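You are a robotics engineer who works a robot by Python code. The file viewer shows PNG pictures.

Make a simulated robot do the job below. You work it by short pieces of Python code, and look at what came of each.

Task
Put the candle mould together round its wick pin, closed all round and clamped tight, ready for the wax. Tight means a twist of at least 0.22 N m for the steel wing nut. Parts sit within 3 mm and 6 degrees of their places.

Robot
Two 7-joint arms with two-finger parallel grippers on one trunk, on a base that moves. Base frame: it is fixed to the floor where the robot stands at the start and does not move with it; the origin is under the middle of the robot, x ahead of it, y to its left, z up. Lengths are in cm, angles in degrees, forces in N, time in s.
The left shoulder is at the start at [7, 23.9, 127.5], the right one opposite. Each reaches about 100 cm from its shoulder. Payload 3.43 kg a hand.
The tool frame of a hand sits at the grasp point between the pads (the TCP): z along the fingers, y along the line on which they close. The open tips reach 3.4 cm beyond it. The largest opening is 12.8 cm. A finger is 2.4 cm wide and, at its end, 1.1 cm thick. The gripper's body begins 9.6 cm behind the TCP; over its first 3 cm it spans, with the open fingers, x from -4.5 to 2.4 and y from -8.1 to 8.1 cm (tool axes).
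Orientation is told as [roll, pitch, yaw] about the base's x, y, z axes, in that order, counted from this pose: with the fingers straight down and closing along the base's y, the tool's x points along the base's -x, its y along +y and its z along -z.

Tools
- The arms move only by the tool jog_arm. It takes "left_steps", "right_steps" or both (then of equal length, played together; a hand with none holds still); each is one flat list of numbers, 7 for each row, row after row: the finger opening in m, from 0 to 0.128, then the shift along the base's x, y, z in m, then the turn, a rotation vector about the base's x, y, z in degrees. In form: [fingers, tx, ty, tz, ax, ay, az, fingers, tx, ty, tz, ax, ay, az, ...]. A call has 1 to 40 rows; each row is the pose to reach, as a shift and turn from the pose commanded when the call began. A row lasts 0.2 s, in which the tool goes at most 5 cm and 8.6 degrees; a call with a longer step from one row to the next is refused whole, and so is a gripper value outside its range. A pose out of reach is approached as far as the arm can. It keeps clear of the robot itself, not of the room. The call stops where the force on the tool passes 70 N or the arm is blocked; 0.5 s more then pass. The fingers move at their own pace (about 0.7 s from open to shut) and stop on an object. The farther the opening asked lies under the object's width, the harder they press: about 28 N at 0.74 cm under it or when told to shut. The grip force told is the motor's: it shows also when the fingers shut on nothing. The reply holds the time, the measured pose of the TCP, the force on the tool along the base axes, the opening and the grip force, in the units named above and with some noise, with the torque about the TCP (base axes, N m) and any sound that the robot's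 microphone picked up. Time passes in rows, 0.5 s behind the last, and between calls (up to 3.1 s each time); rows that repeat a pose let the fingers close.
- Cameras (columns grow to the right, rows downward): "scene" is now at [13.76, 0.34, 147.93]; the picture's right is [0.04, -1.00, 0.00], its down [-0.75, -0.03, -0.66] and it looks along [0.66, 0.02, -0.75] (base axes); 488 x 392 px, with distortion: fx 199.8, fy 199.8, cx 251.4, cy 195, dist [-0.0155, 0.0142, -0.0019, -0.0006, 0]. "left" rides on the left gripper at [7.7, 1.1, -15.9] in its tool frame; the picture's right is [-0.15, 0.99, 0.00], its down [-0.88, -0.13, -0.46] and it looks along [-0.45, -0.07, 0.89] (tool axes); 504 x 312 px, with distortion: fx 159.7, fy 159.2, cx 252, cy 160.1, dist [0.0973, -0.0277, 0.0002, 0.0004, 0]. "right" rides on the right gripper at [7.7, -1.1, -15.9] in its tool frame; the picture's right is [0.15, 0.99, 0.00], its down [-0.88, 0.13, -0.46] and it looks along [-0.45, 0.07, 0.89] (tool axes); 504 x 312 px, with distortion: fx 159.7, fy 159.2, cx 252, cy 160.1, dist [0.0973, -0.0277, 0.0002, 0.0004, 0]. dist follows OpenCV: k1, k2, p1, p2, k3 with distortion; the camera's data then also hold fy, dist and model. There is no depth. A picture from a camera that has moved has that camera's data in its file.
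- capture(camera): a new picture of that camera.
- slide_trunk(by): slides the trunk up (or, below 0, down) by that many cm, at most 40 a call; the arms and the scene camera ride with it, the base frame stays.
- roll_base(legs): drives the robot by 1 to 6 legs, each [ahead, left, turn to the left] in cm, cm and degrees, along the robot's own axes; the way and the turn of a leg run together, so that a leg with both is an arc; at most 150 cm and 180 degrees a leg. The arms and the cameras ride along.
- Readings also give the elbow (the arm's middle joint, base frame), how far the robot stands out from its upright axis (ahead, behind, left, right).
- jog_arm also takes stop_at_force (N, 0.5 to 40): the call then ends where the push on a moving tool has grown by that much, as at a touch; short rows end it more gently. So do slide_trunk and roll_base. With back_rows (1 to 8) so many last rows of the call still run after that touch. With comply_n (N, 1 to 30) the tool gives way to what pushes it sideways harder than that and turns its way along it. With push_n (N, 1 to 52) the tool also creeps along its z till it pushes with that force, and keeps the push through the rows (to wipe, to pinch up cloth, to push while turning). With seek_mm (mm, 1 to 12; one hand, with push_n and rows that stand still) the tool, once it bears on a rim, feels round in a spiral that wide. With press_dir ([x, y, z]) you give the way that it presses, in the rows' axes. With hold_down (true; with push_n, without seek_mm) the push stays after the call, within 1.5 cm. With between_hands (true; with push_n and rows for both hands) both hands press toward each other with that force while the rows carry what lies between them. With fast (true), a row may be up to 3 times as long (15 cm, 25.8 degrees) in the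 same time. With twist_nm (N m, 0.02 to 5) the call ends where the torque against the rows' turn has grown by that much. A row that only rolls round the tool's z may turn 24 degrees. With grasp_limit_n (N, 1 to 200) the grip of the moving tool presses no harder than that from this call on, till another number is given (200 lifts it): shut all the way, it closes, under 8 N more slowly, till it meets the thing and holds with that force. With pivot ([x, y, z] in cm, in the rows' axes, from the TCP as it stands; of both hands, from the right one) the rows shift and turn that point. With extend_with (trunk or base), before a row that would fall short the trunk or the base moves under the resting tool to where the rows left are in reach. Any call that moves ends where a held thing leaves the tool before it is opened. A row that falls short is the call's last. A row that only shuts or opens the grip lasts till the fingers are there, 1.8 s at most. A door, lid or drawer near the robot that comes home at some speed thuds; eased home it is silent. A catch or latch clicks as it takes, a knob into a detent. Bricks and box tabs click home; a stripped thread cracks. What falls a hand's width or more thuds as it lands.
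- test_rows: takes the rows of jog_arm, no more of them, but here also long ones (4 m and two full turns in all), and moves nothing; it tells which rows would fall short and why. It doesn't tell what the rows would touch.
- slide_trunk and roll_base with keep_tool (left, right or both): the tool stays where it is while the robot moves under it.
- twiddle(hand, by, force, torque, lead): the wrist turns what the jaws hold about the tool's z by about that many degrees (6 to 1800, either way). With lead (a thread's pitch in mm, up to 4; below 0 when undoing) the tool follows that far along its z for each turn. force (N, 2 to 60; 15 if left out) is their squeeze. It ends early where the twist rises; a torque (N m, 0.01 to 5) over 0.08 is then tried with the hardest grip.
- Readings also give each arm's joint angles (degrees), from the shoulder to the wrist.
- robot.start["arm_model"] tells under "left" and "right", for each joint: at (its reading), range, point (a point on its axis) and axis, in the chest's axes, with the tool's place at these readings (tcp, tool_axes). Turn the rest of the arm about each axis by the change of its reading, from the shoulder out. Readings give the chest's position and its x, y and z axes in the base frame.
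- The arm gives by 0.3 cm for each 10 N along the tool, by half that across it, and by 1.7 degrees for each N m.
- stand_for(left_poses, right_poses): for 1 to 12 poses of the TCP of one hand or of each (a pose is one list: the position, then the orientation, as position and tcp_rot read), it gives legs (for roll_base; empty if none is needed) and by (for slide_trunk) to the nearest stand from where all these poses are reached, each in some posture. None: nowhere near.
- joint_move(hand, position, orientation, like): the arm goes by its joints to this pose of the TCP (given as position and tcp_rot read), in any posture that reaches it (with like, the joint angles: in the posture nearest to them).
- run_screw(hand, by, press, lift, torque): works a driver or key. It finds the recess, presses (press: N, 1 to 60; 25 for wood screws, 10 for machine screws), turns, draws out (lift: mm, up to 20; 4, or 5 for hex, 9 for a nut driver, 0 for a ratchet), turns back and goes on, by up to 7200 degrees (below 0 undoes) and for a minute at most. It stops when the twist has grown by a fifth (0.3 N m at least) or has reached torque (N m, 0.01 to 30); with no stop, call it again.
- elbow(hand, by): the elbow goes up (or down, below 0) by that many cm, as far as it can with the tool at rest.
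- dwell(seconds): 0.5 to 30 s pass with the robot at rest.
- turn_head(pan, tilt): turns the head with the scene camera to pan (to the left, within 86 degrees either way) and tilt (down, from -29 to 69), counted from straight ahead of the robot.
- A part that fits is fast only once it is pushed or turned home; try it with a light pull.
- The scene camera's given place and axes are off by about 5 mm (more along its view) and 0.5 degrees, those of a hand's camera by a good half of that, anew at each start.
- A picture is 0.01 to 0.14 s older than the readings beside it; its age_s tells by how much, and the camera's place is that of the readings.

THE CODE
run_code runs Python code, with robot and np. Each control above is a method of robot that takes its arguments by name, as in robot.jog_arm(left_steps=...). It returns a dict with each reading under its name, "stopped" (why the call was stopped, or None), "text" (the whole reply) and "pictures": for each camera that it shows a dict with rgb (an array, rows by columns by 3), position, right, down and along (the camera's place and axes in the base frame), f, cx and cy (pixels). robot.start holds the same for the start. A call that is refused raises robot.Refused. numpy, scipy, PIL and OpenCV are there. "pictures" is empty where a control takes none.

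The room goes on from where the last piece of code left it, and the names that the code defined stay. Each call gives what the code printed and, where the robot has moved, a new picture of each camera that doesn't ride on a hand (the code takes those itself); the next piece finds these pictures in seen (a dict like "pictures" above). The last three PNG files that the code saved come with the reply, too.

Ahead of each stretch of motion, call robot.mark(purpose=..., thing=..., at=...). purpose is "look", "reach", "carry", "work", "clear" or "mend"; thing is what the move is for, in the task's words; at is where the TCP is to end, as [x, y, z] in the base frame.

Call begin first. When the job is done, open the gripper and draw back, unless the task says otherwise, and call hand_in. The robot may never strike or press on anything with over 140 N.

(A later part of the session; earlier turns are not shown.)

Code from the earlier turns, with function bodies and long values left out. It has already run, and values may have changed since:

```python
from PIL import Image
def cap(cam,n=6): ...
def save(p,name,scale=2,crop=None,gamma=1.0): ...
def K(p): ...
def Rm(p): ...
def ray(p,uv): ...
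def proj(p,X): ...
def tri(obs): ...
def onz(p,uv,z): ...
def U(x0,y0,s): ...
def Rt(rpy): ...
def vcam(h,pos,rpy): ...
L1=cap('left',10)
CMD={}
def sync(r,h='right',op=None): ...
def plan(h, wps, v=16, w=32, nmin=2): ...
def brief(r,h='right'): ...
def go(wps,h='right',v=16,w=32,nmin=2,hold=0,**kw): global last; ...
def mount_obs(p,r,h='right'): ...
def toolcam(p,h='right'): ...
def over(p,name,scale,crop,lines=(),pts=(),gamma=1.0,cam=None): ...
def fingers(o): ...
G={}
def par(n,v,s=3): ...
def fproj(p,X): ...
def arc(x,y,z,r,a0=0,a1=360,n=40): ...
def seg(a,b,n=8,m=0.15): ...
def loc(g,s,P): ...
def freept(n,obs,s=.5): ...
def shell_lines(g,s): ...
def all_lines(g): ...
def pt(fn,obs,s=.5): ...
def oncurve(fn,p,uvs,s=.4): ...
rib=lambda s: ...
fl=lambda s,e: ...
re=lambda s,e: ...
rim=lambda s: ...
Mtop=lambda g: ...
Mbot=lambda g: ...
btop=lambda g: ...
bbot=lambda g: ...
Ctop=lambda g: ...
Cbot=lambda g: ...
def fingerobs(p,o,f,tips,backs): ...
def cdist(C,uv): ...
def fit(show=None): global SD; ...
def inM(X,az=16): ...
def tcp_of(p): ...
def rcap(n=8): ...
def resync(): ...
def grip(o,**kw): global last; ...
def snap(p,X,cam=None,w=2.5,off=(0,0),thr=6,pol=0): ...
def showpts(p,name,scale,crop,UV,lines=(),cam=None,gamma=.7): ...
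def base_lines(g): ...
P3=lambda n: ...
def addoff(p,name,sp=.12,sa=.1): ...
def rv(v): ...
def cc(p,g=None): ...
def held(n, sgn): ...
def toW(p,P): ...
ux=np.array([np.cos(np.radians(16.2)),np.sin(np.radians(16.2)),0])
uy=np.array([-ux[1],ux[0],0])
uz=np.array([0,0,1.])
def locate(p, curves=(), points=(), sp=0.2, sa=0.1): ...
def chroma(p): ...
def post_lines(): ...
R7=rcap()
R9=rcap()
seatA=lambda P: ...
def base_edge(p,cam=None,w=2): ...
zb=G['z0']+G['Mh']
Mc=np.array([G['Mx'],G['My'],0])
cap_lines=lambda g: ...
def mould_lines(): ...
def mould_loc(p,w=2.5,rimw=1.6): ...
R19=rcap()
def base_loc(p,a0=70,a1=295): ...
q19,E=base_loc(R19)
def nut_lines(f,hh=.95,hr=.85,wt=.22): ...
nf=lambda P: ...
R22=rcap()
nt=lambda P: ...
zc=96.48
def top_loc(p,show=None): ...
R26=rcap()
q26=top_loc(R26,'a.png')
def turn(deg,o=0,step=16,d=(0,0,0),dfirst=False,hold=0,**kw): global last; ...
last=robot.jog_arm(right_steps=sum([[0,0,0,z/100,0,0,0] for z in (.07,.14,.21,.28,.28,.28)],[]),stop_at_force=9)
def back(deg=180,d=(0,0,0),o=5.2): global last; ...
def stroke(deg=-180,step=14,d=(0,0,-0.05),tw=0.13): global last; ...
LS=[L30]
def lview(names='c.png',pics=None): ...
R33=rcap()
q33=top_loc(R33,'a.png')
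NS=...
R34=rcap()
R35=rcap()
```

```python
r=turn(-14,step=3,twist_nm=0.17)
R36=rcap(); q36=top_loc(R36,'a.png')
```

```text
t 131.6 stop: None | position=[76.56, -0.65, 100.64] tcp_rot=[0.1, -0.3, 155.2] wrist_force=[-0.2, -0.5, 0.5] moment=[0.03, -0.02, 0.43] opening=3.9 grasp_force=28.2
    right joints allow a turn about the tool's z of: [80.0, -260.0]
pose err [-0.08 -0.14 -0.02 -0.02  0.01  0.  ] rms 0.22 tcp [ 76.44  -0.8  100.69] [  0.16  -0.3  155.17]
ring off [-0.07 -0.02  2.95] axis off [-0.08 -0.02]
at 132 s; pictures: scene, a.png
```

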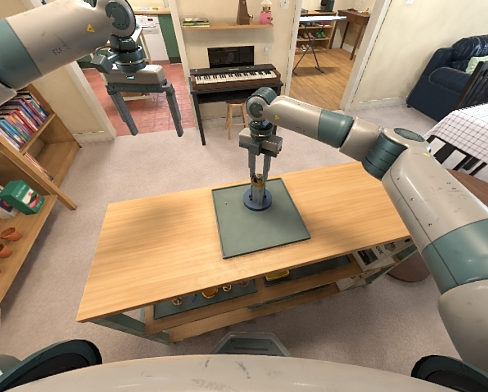

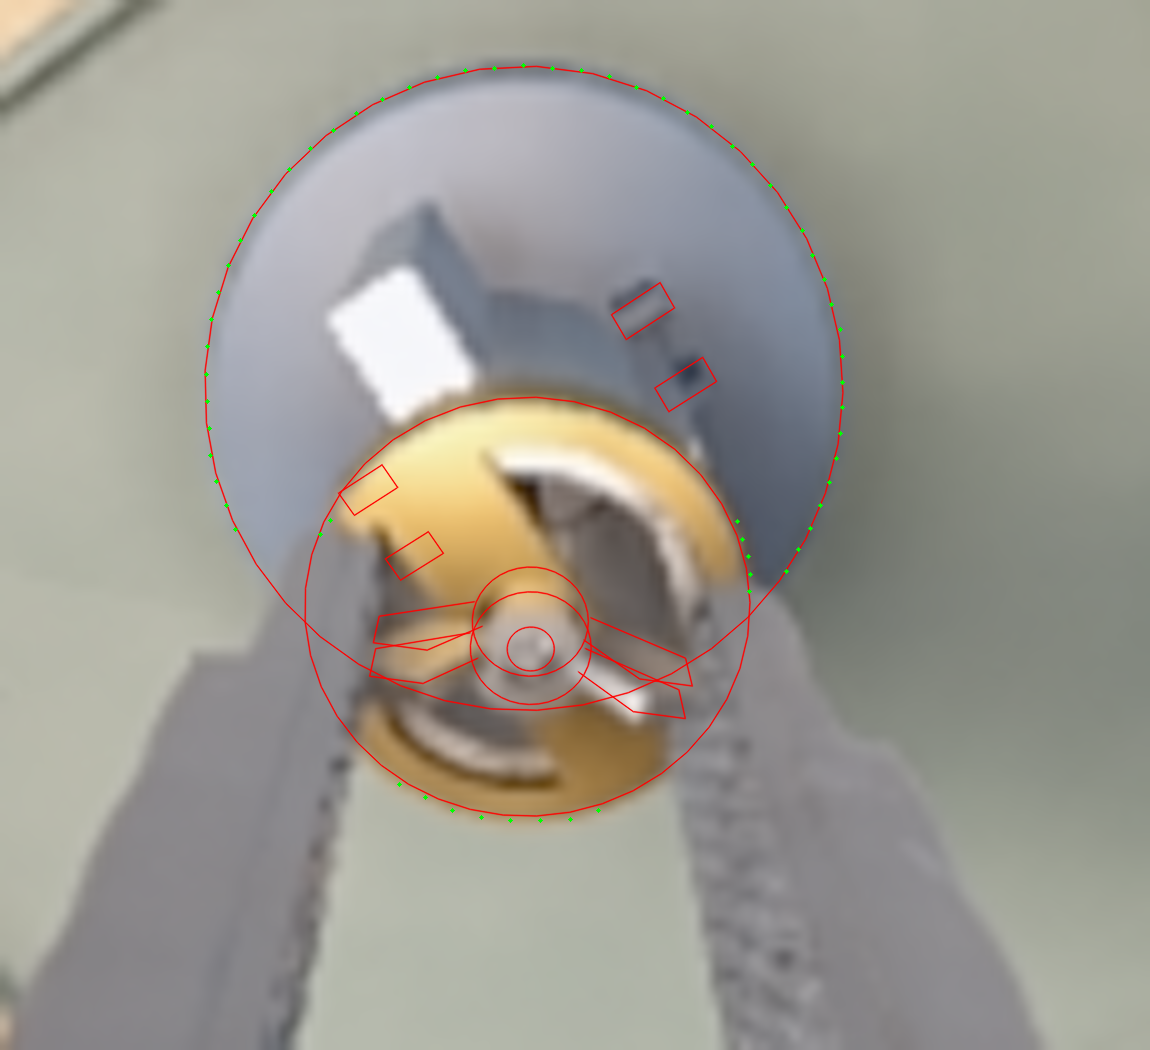

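```python
robot.mark(purpose='clear',thing='steel wing nut',at=[70,-6,115])
grip(6.0)
R37=rcap(); q37=top_loc(R37)
def seat(sg): return lambda P:Mc+zb*uz+sg*P[:,:1]*ux+sg*P[:,1:2]*uy+P[:,2:]*uz
a=over(R37,None,8,(205,80,300,175),cam=q37,gamma=.8); b=over(R37,None,8,(205,80,300,175),shell_lines(G,seat(1))+shell_lines(G,seat(-1))[:2],cam=q37,gamma=.8); Image.fromarray(np.hstack([a,b])).save('a.png')
sync(last,'right',6.0); c=CMD['right']['p']
go([(c+4*uz,None,None),([70,-6,115],None,None)],v=13)
L38=cap('left',10); S38=cap('scene',10); S38['k']='s'; R38=rcap()
ML=shell_lines(G,seat(1))+shell_lines(G,seat(-1))+[arc(Mc[0],Mc[1],zc,2.92)]+base_lines(G)[:1]
Image.fromarray(np.vstack([over(L38,None,11,(90,100,170,160),l,cam=cc(L1),gamma=.8) for l in ((),ML)])).save('b.png')
u=np.round(fproj(cc(R38),Mc+91*uz)[0]).astype(int)
Image.fromarray(np.hstack([over(S38,None,8,(205,165,315,265),cam=cc(S38)),over(R38,None,8,(u[0]-45,u[1]-50,u[0]+45,u[1]+50),cam=cc(R38))])).save('c.png')
```

```text
t 132.4 stop: None | position=[76.54, -0.64, 100.63] tcp_rot=[0.3, -0.2, 154.1] wrist_force=[0.5, -0.2, -0.1] moment=[-0.01, 0.0, 0.02] opening=5.96 grasp_force=0.0
    left_mean force: [0.0, -0.02, -0.01]
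    right_mean force: [-0.2, -0.53, -0.21]
    right joints allow a turn about the tool's z of: [80.0, -260.0]
pose err [-0.07 -0.12  0.03 -0.01  0.01  0.  ] rms 0.27 tcp [ 76.44  -0.81 100.66] [  0.17  -0.39 154.14]
ring off [-0.08 -0.04  2.92] axis off [-0.09 -0.02]
t 134.8 stop: None | position=[70.0, -6.33, 115.09] tcp_rot=[0.0, -0.2, 154.1] wrist_force=[0.1, -0.2, 0.5] moment=[0.01, 0.0, 0.02] opening=5.96 grasp_force=0.0
    right joints allow a turn about the tool's z of: [70.0, -270.0]
at 135 s; pictures: scene, a.png, b.png, c.png
```

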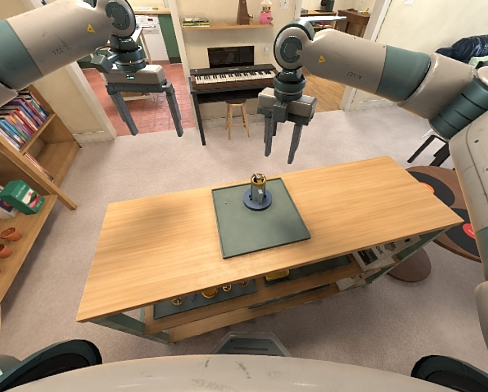

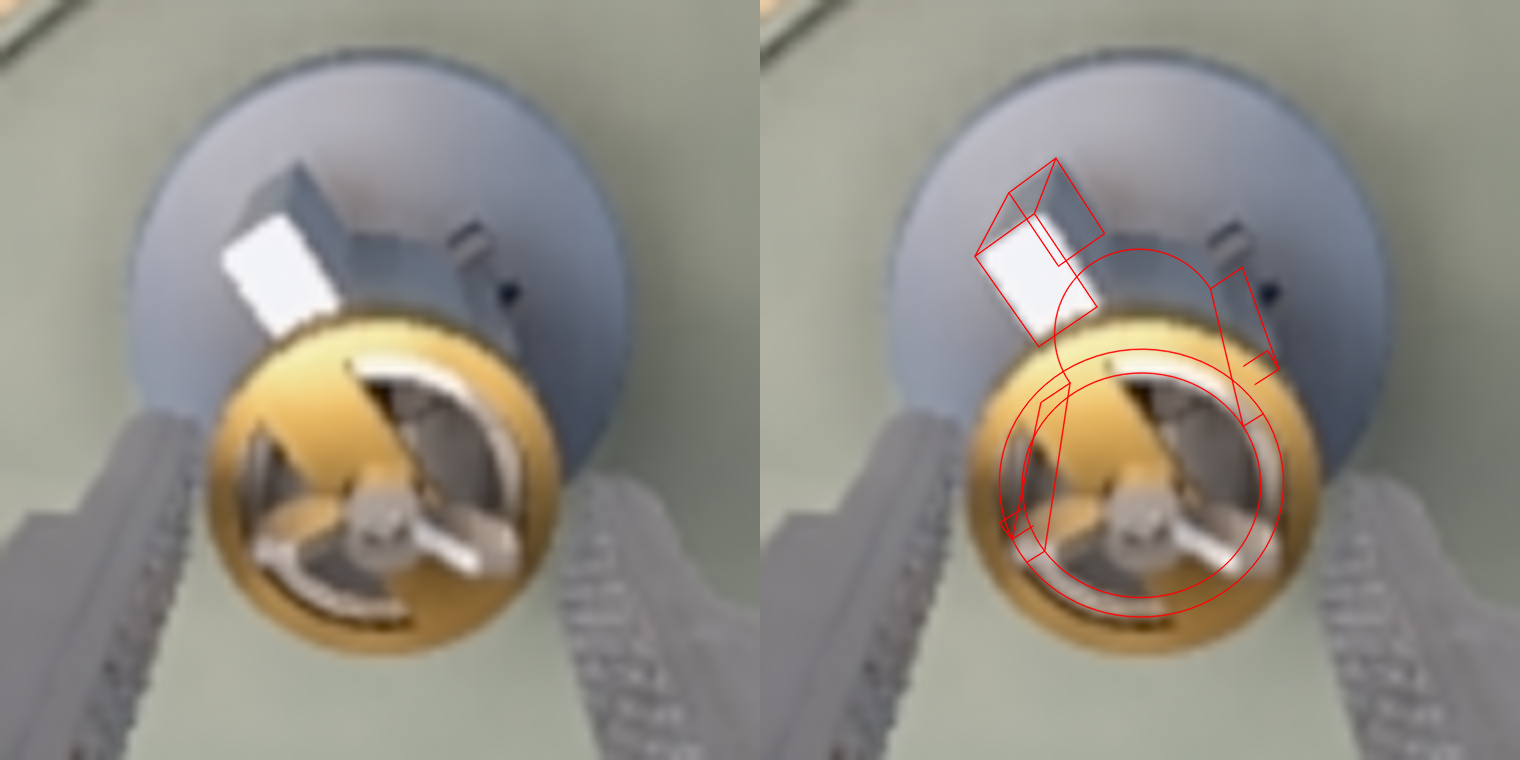

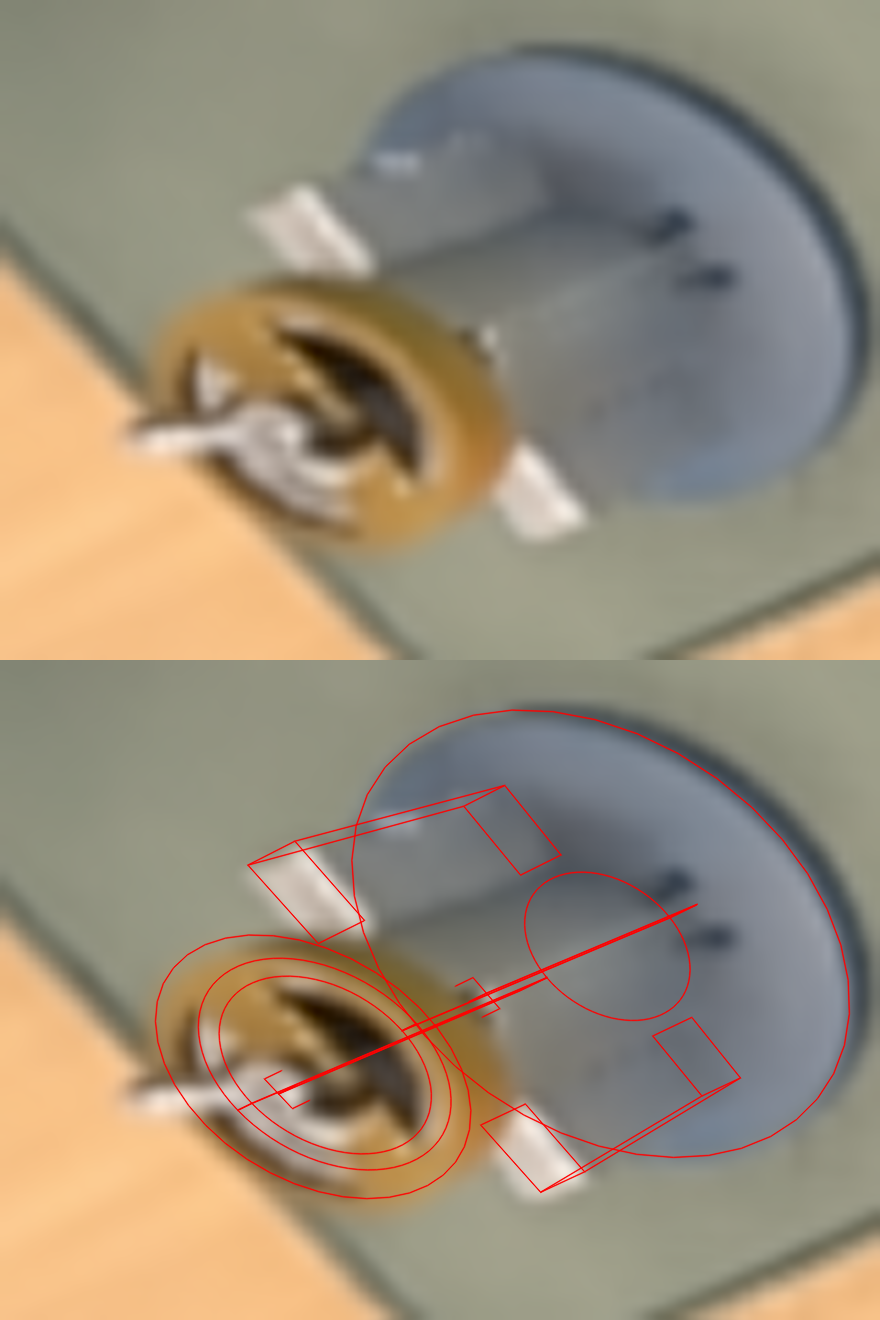

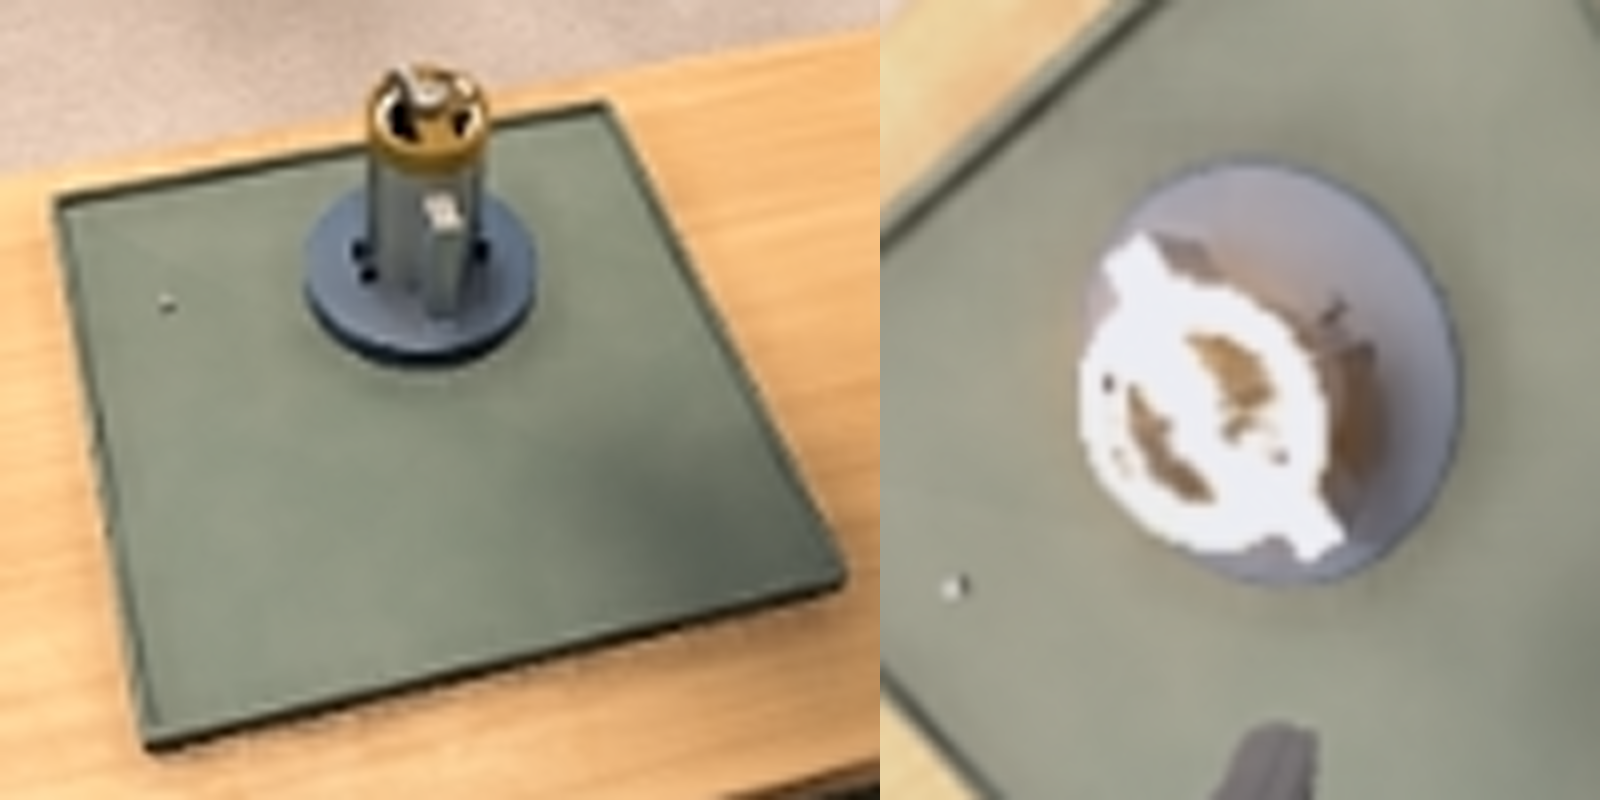

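```python
X=np.array([G[f'speck{i}'] for i in range(3)]); ims=[]
for p,q in ((R7,cc(R7)),(R19,q19),(R26,q26),(R33,q33),(L38,cc(L1)),(S38,cc(S38))):
    u=np.round(fproj(q,X)[0]).astype(int); ims.append(over(p,None,12,(u[0]-10,u[1]-10,u[0]+10,u[1]+10),pts=[X],cam=q))
Image.fromarray(np.hstack(ims)).save('a.png')
save(R9,'b.png',7,(290,60,480,260),gamma=.8); save(R22,'c.png',7,(220,0,420,105),gamma=.8)
```

```text
at 135 s; pictures: a.png, b.png, c.png
```

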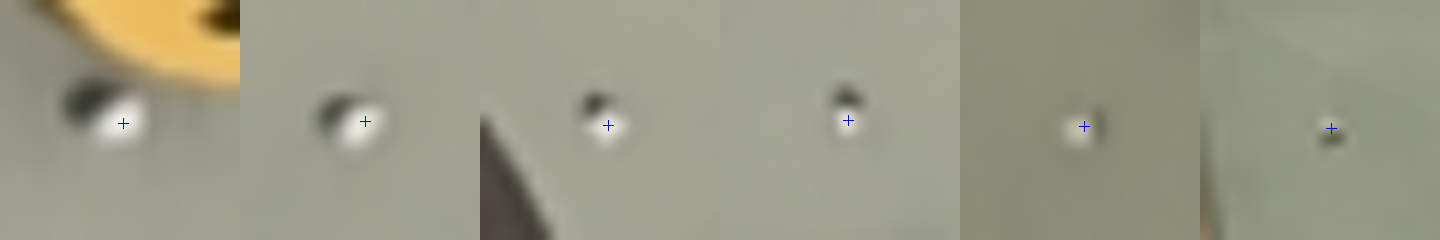

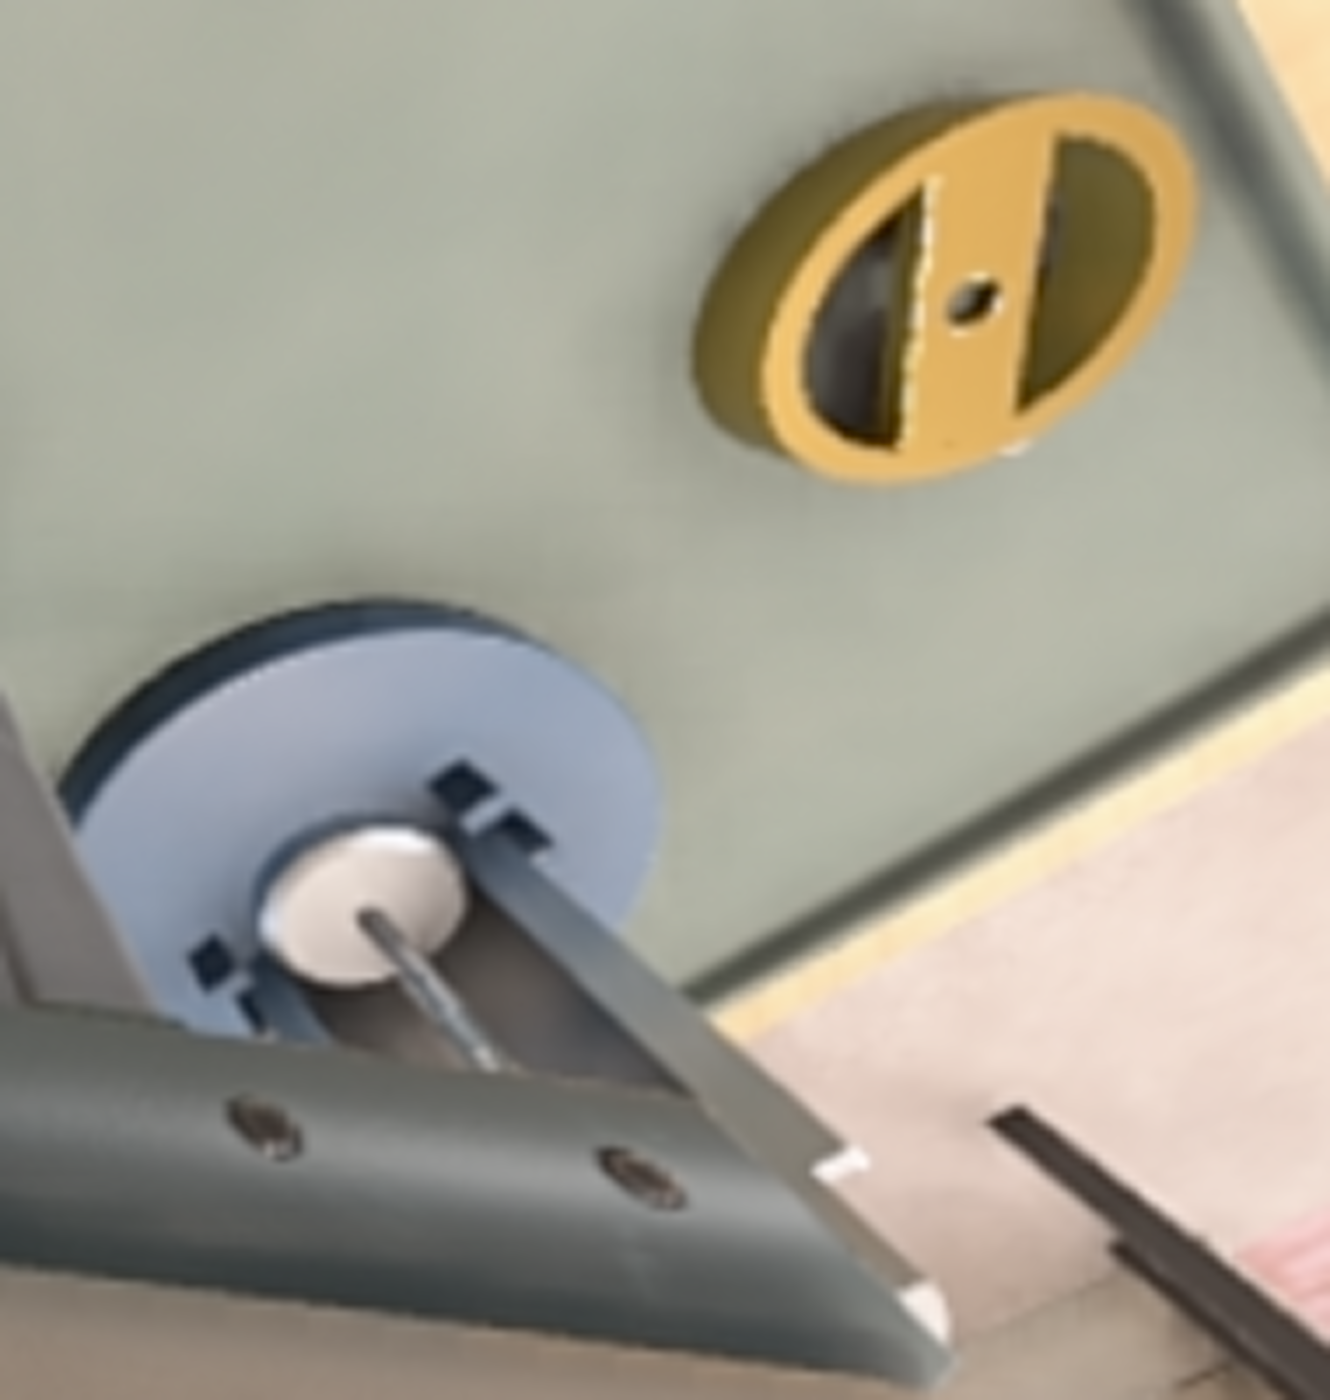

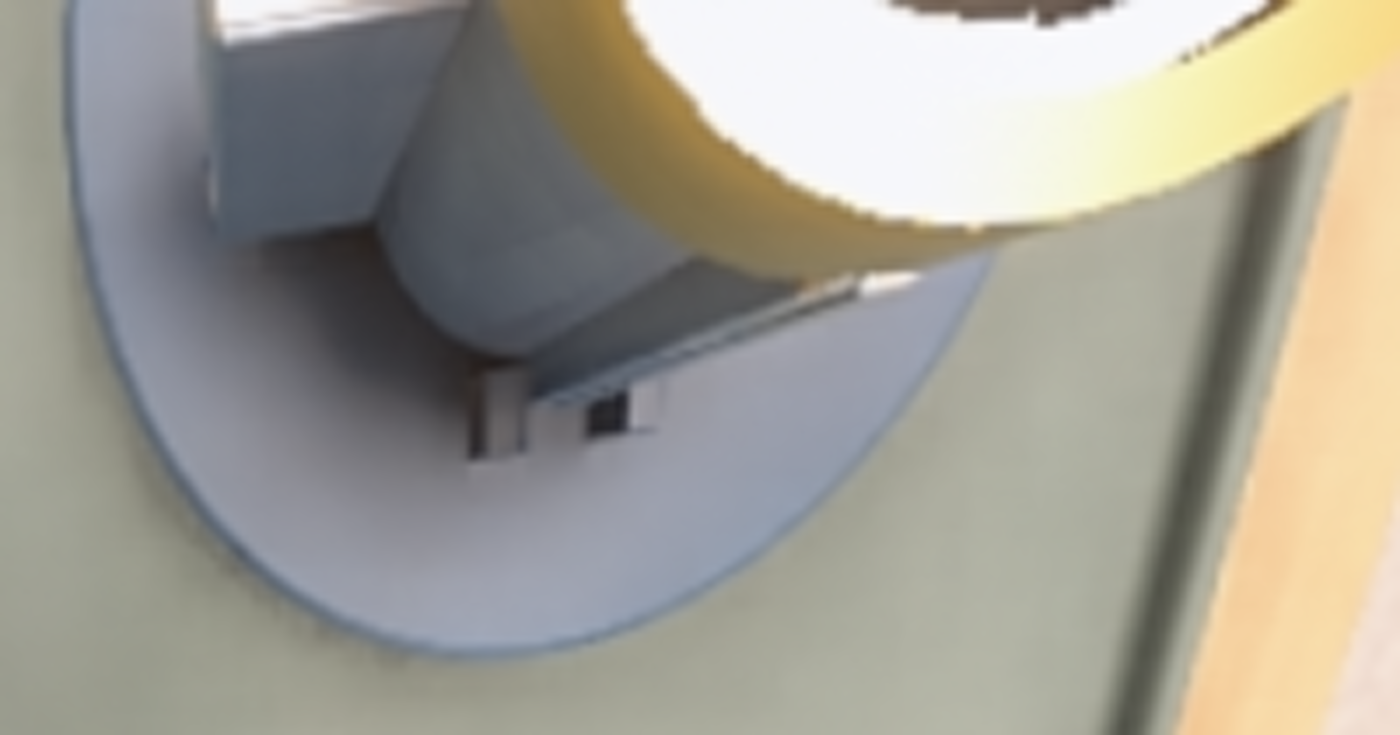

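Request:
hand_in()

```text
Handed in.
```

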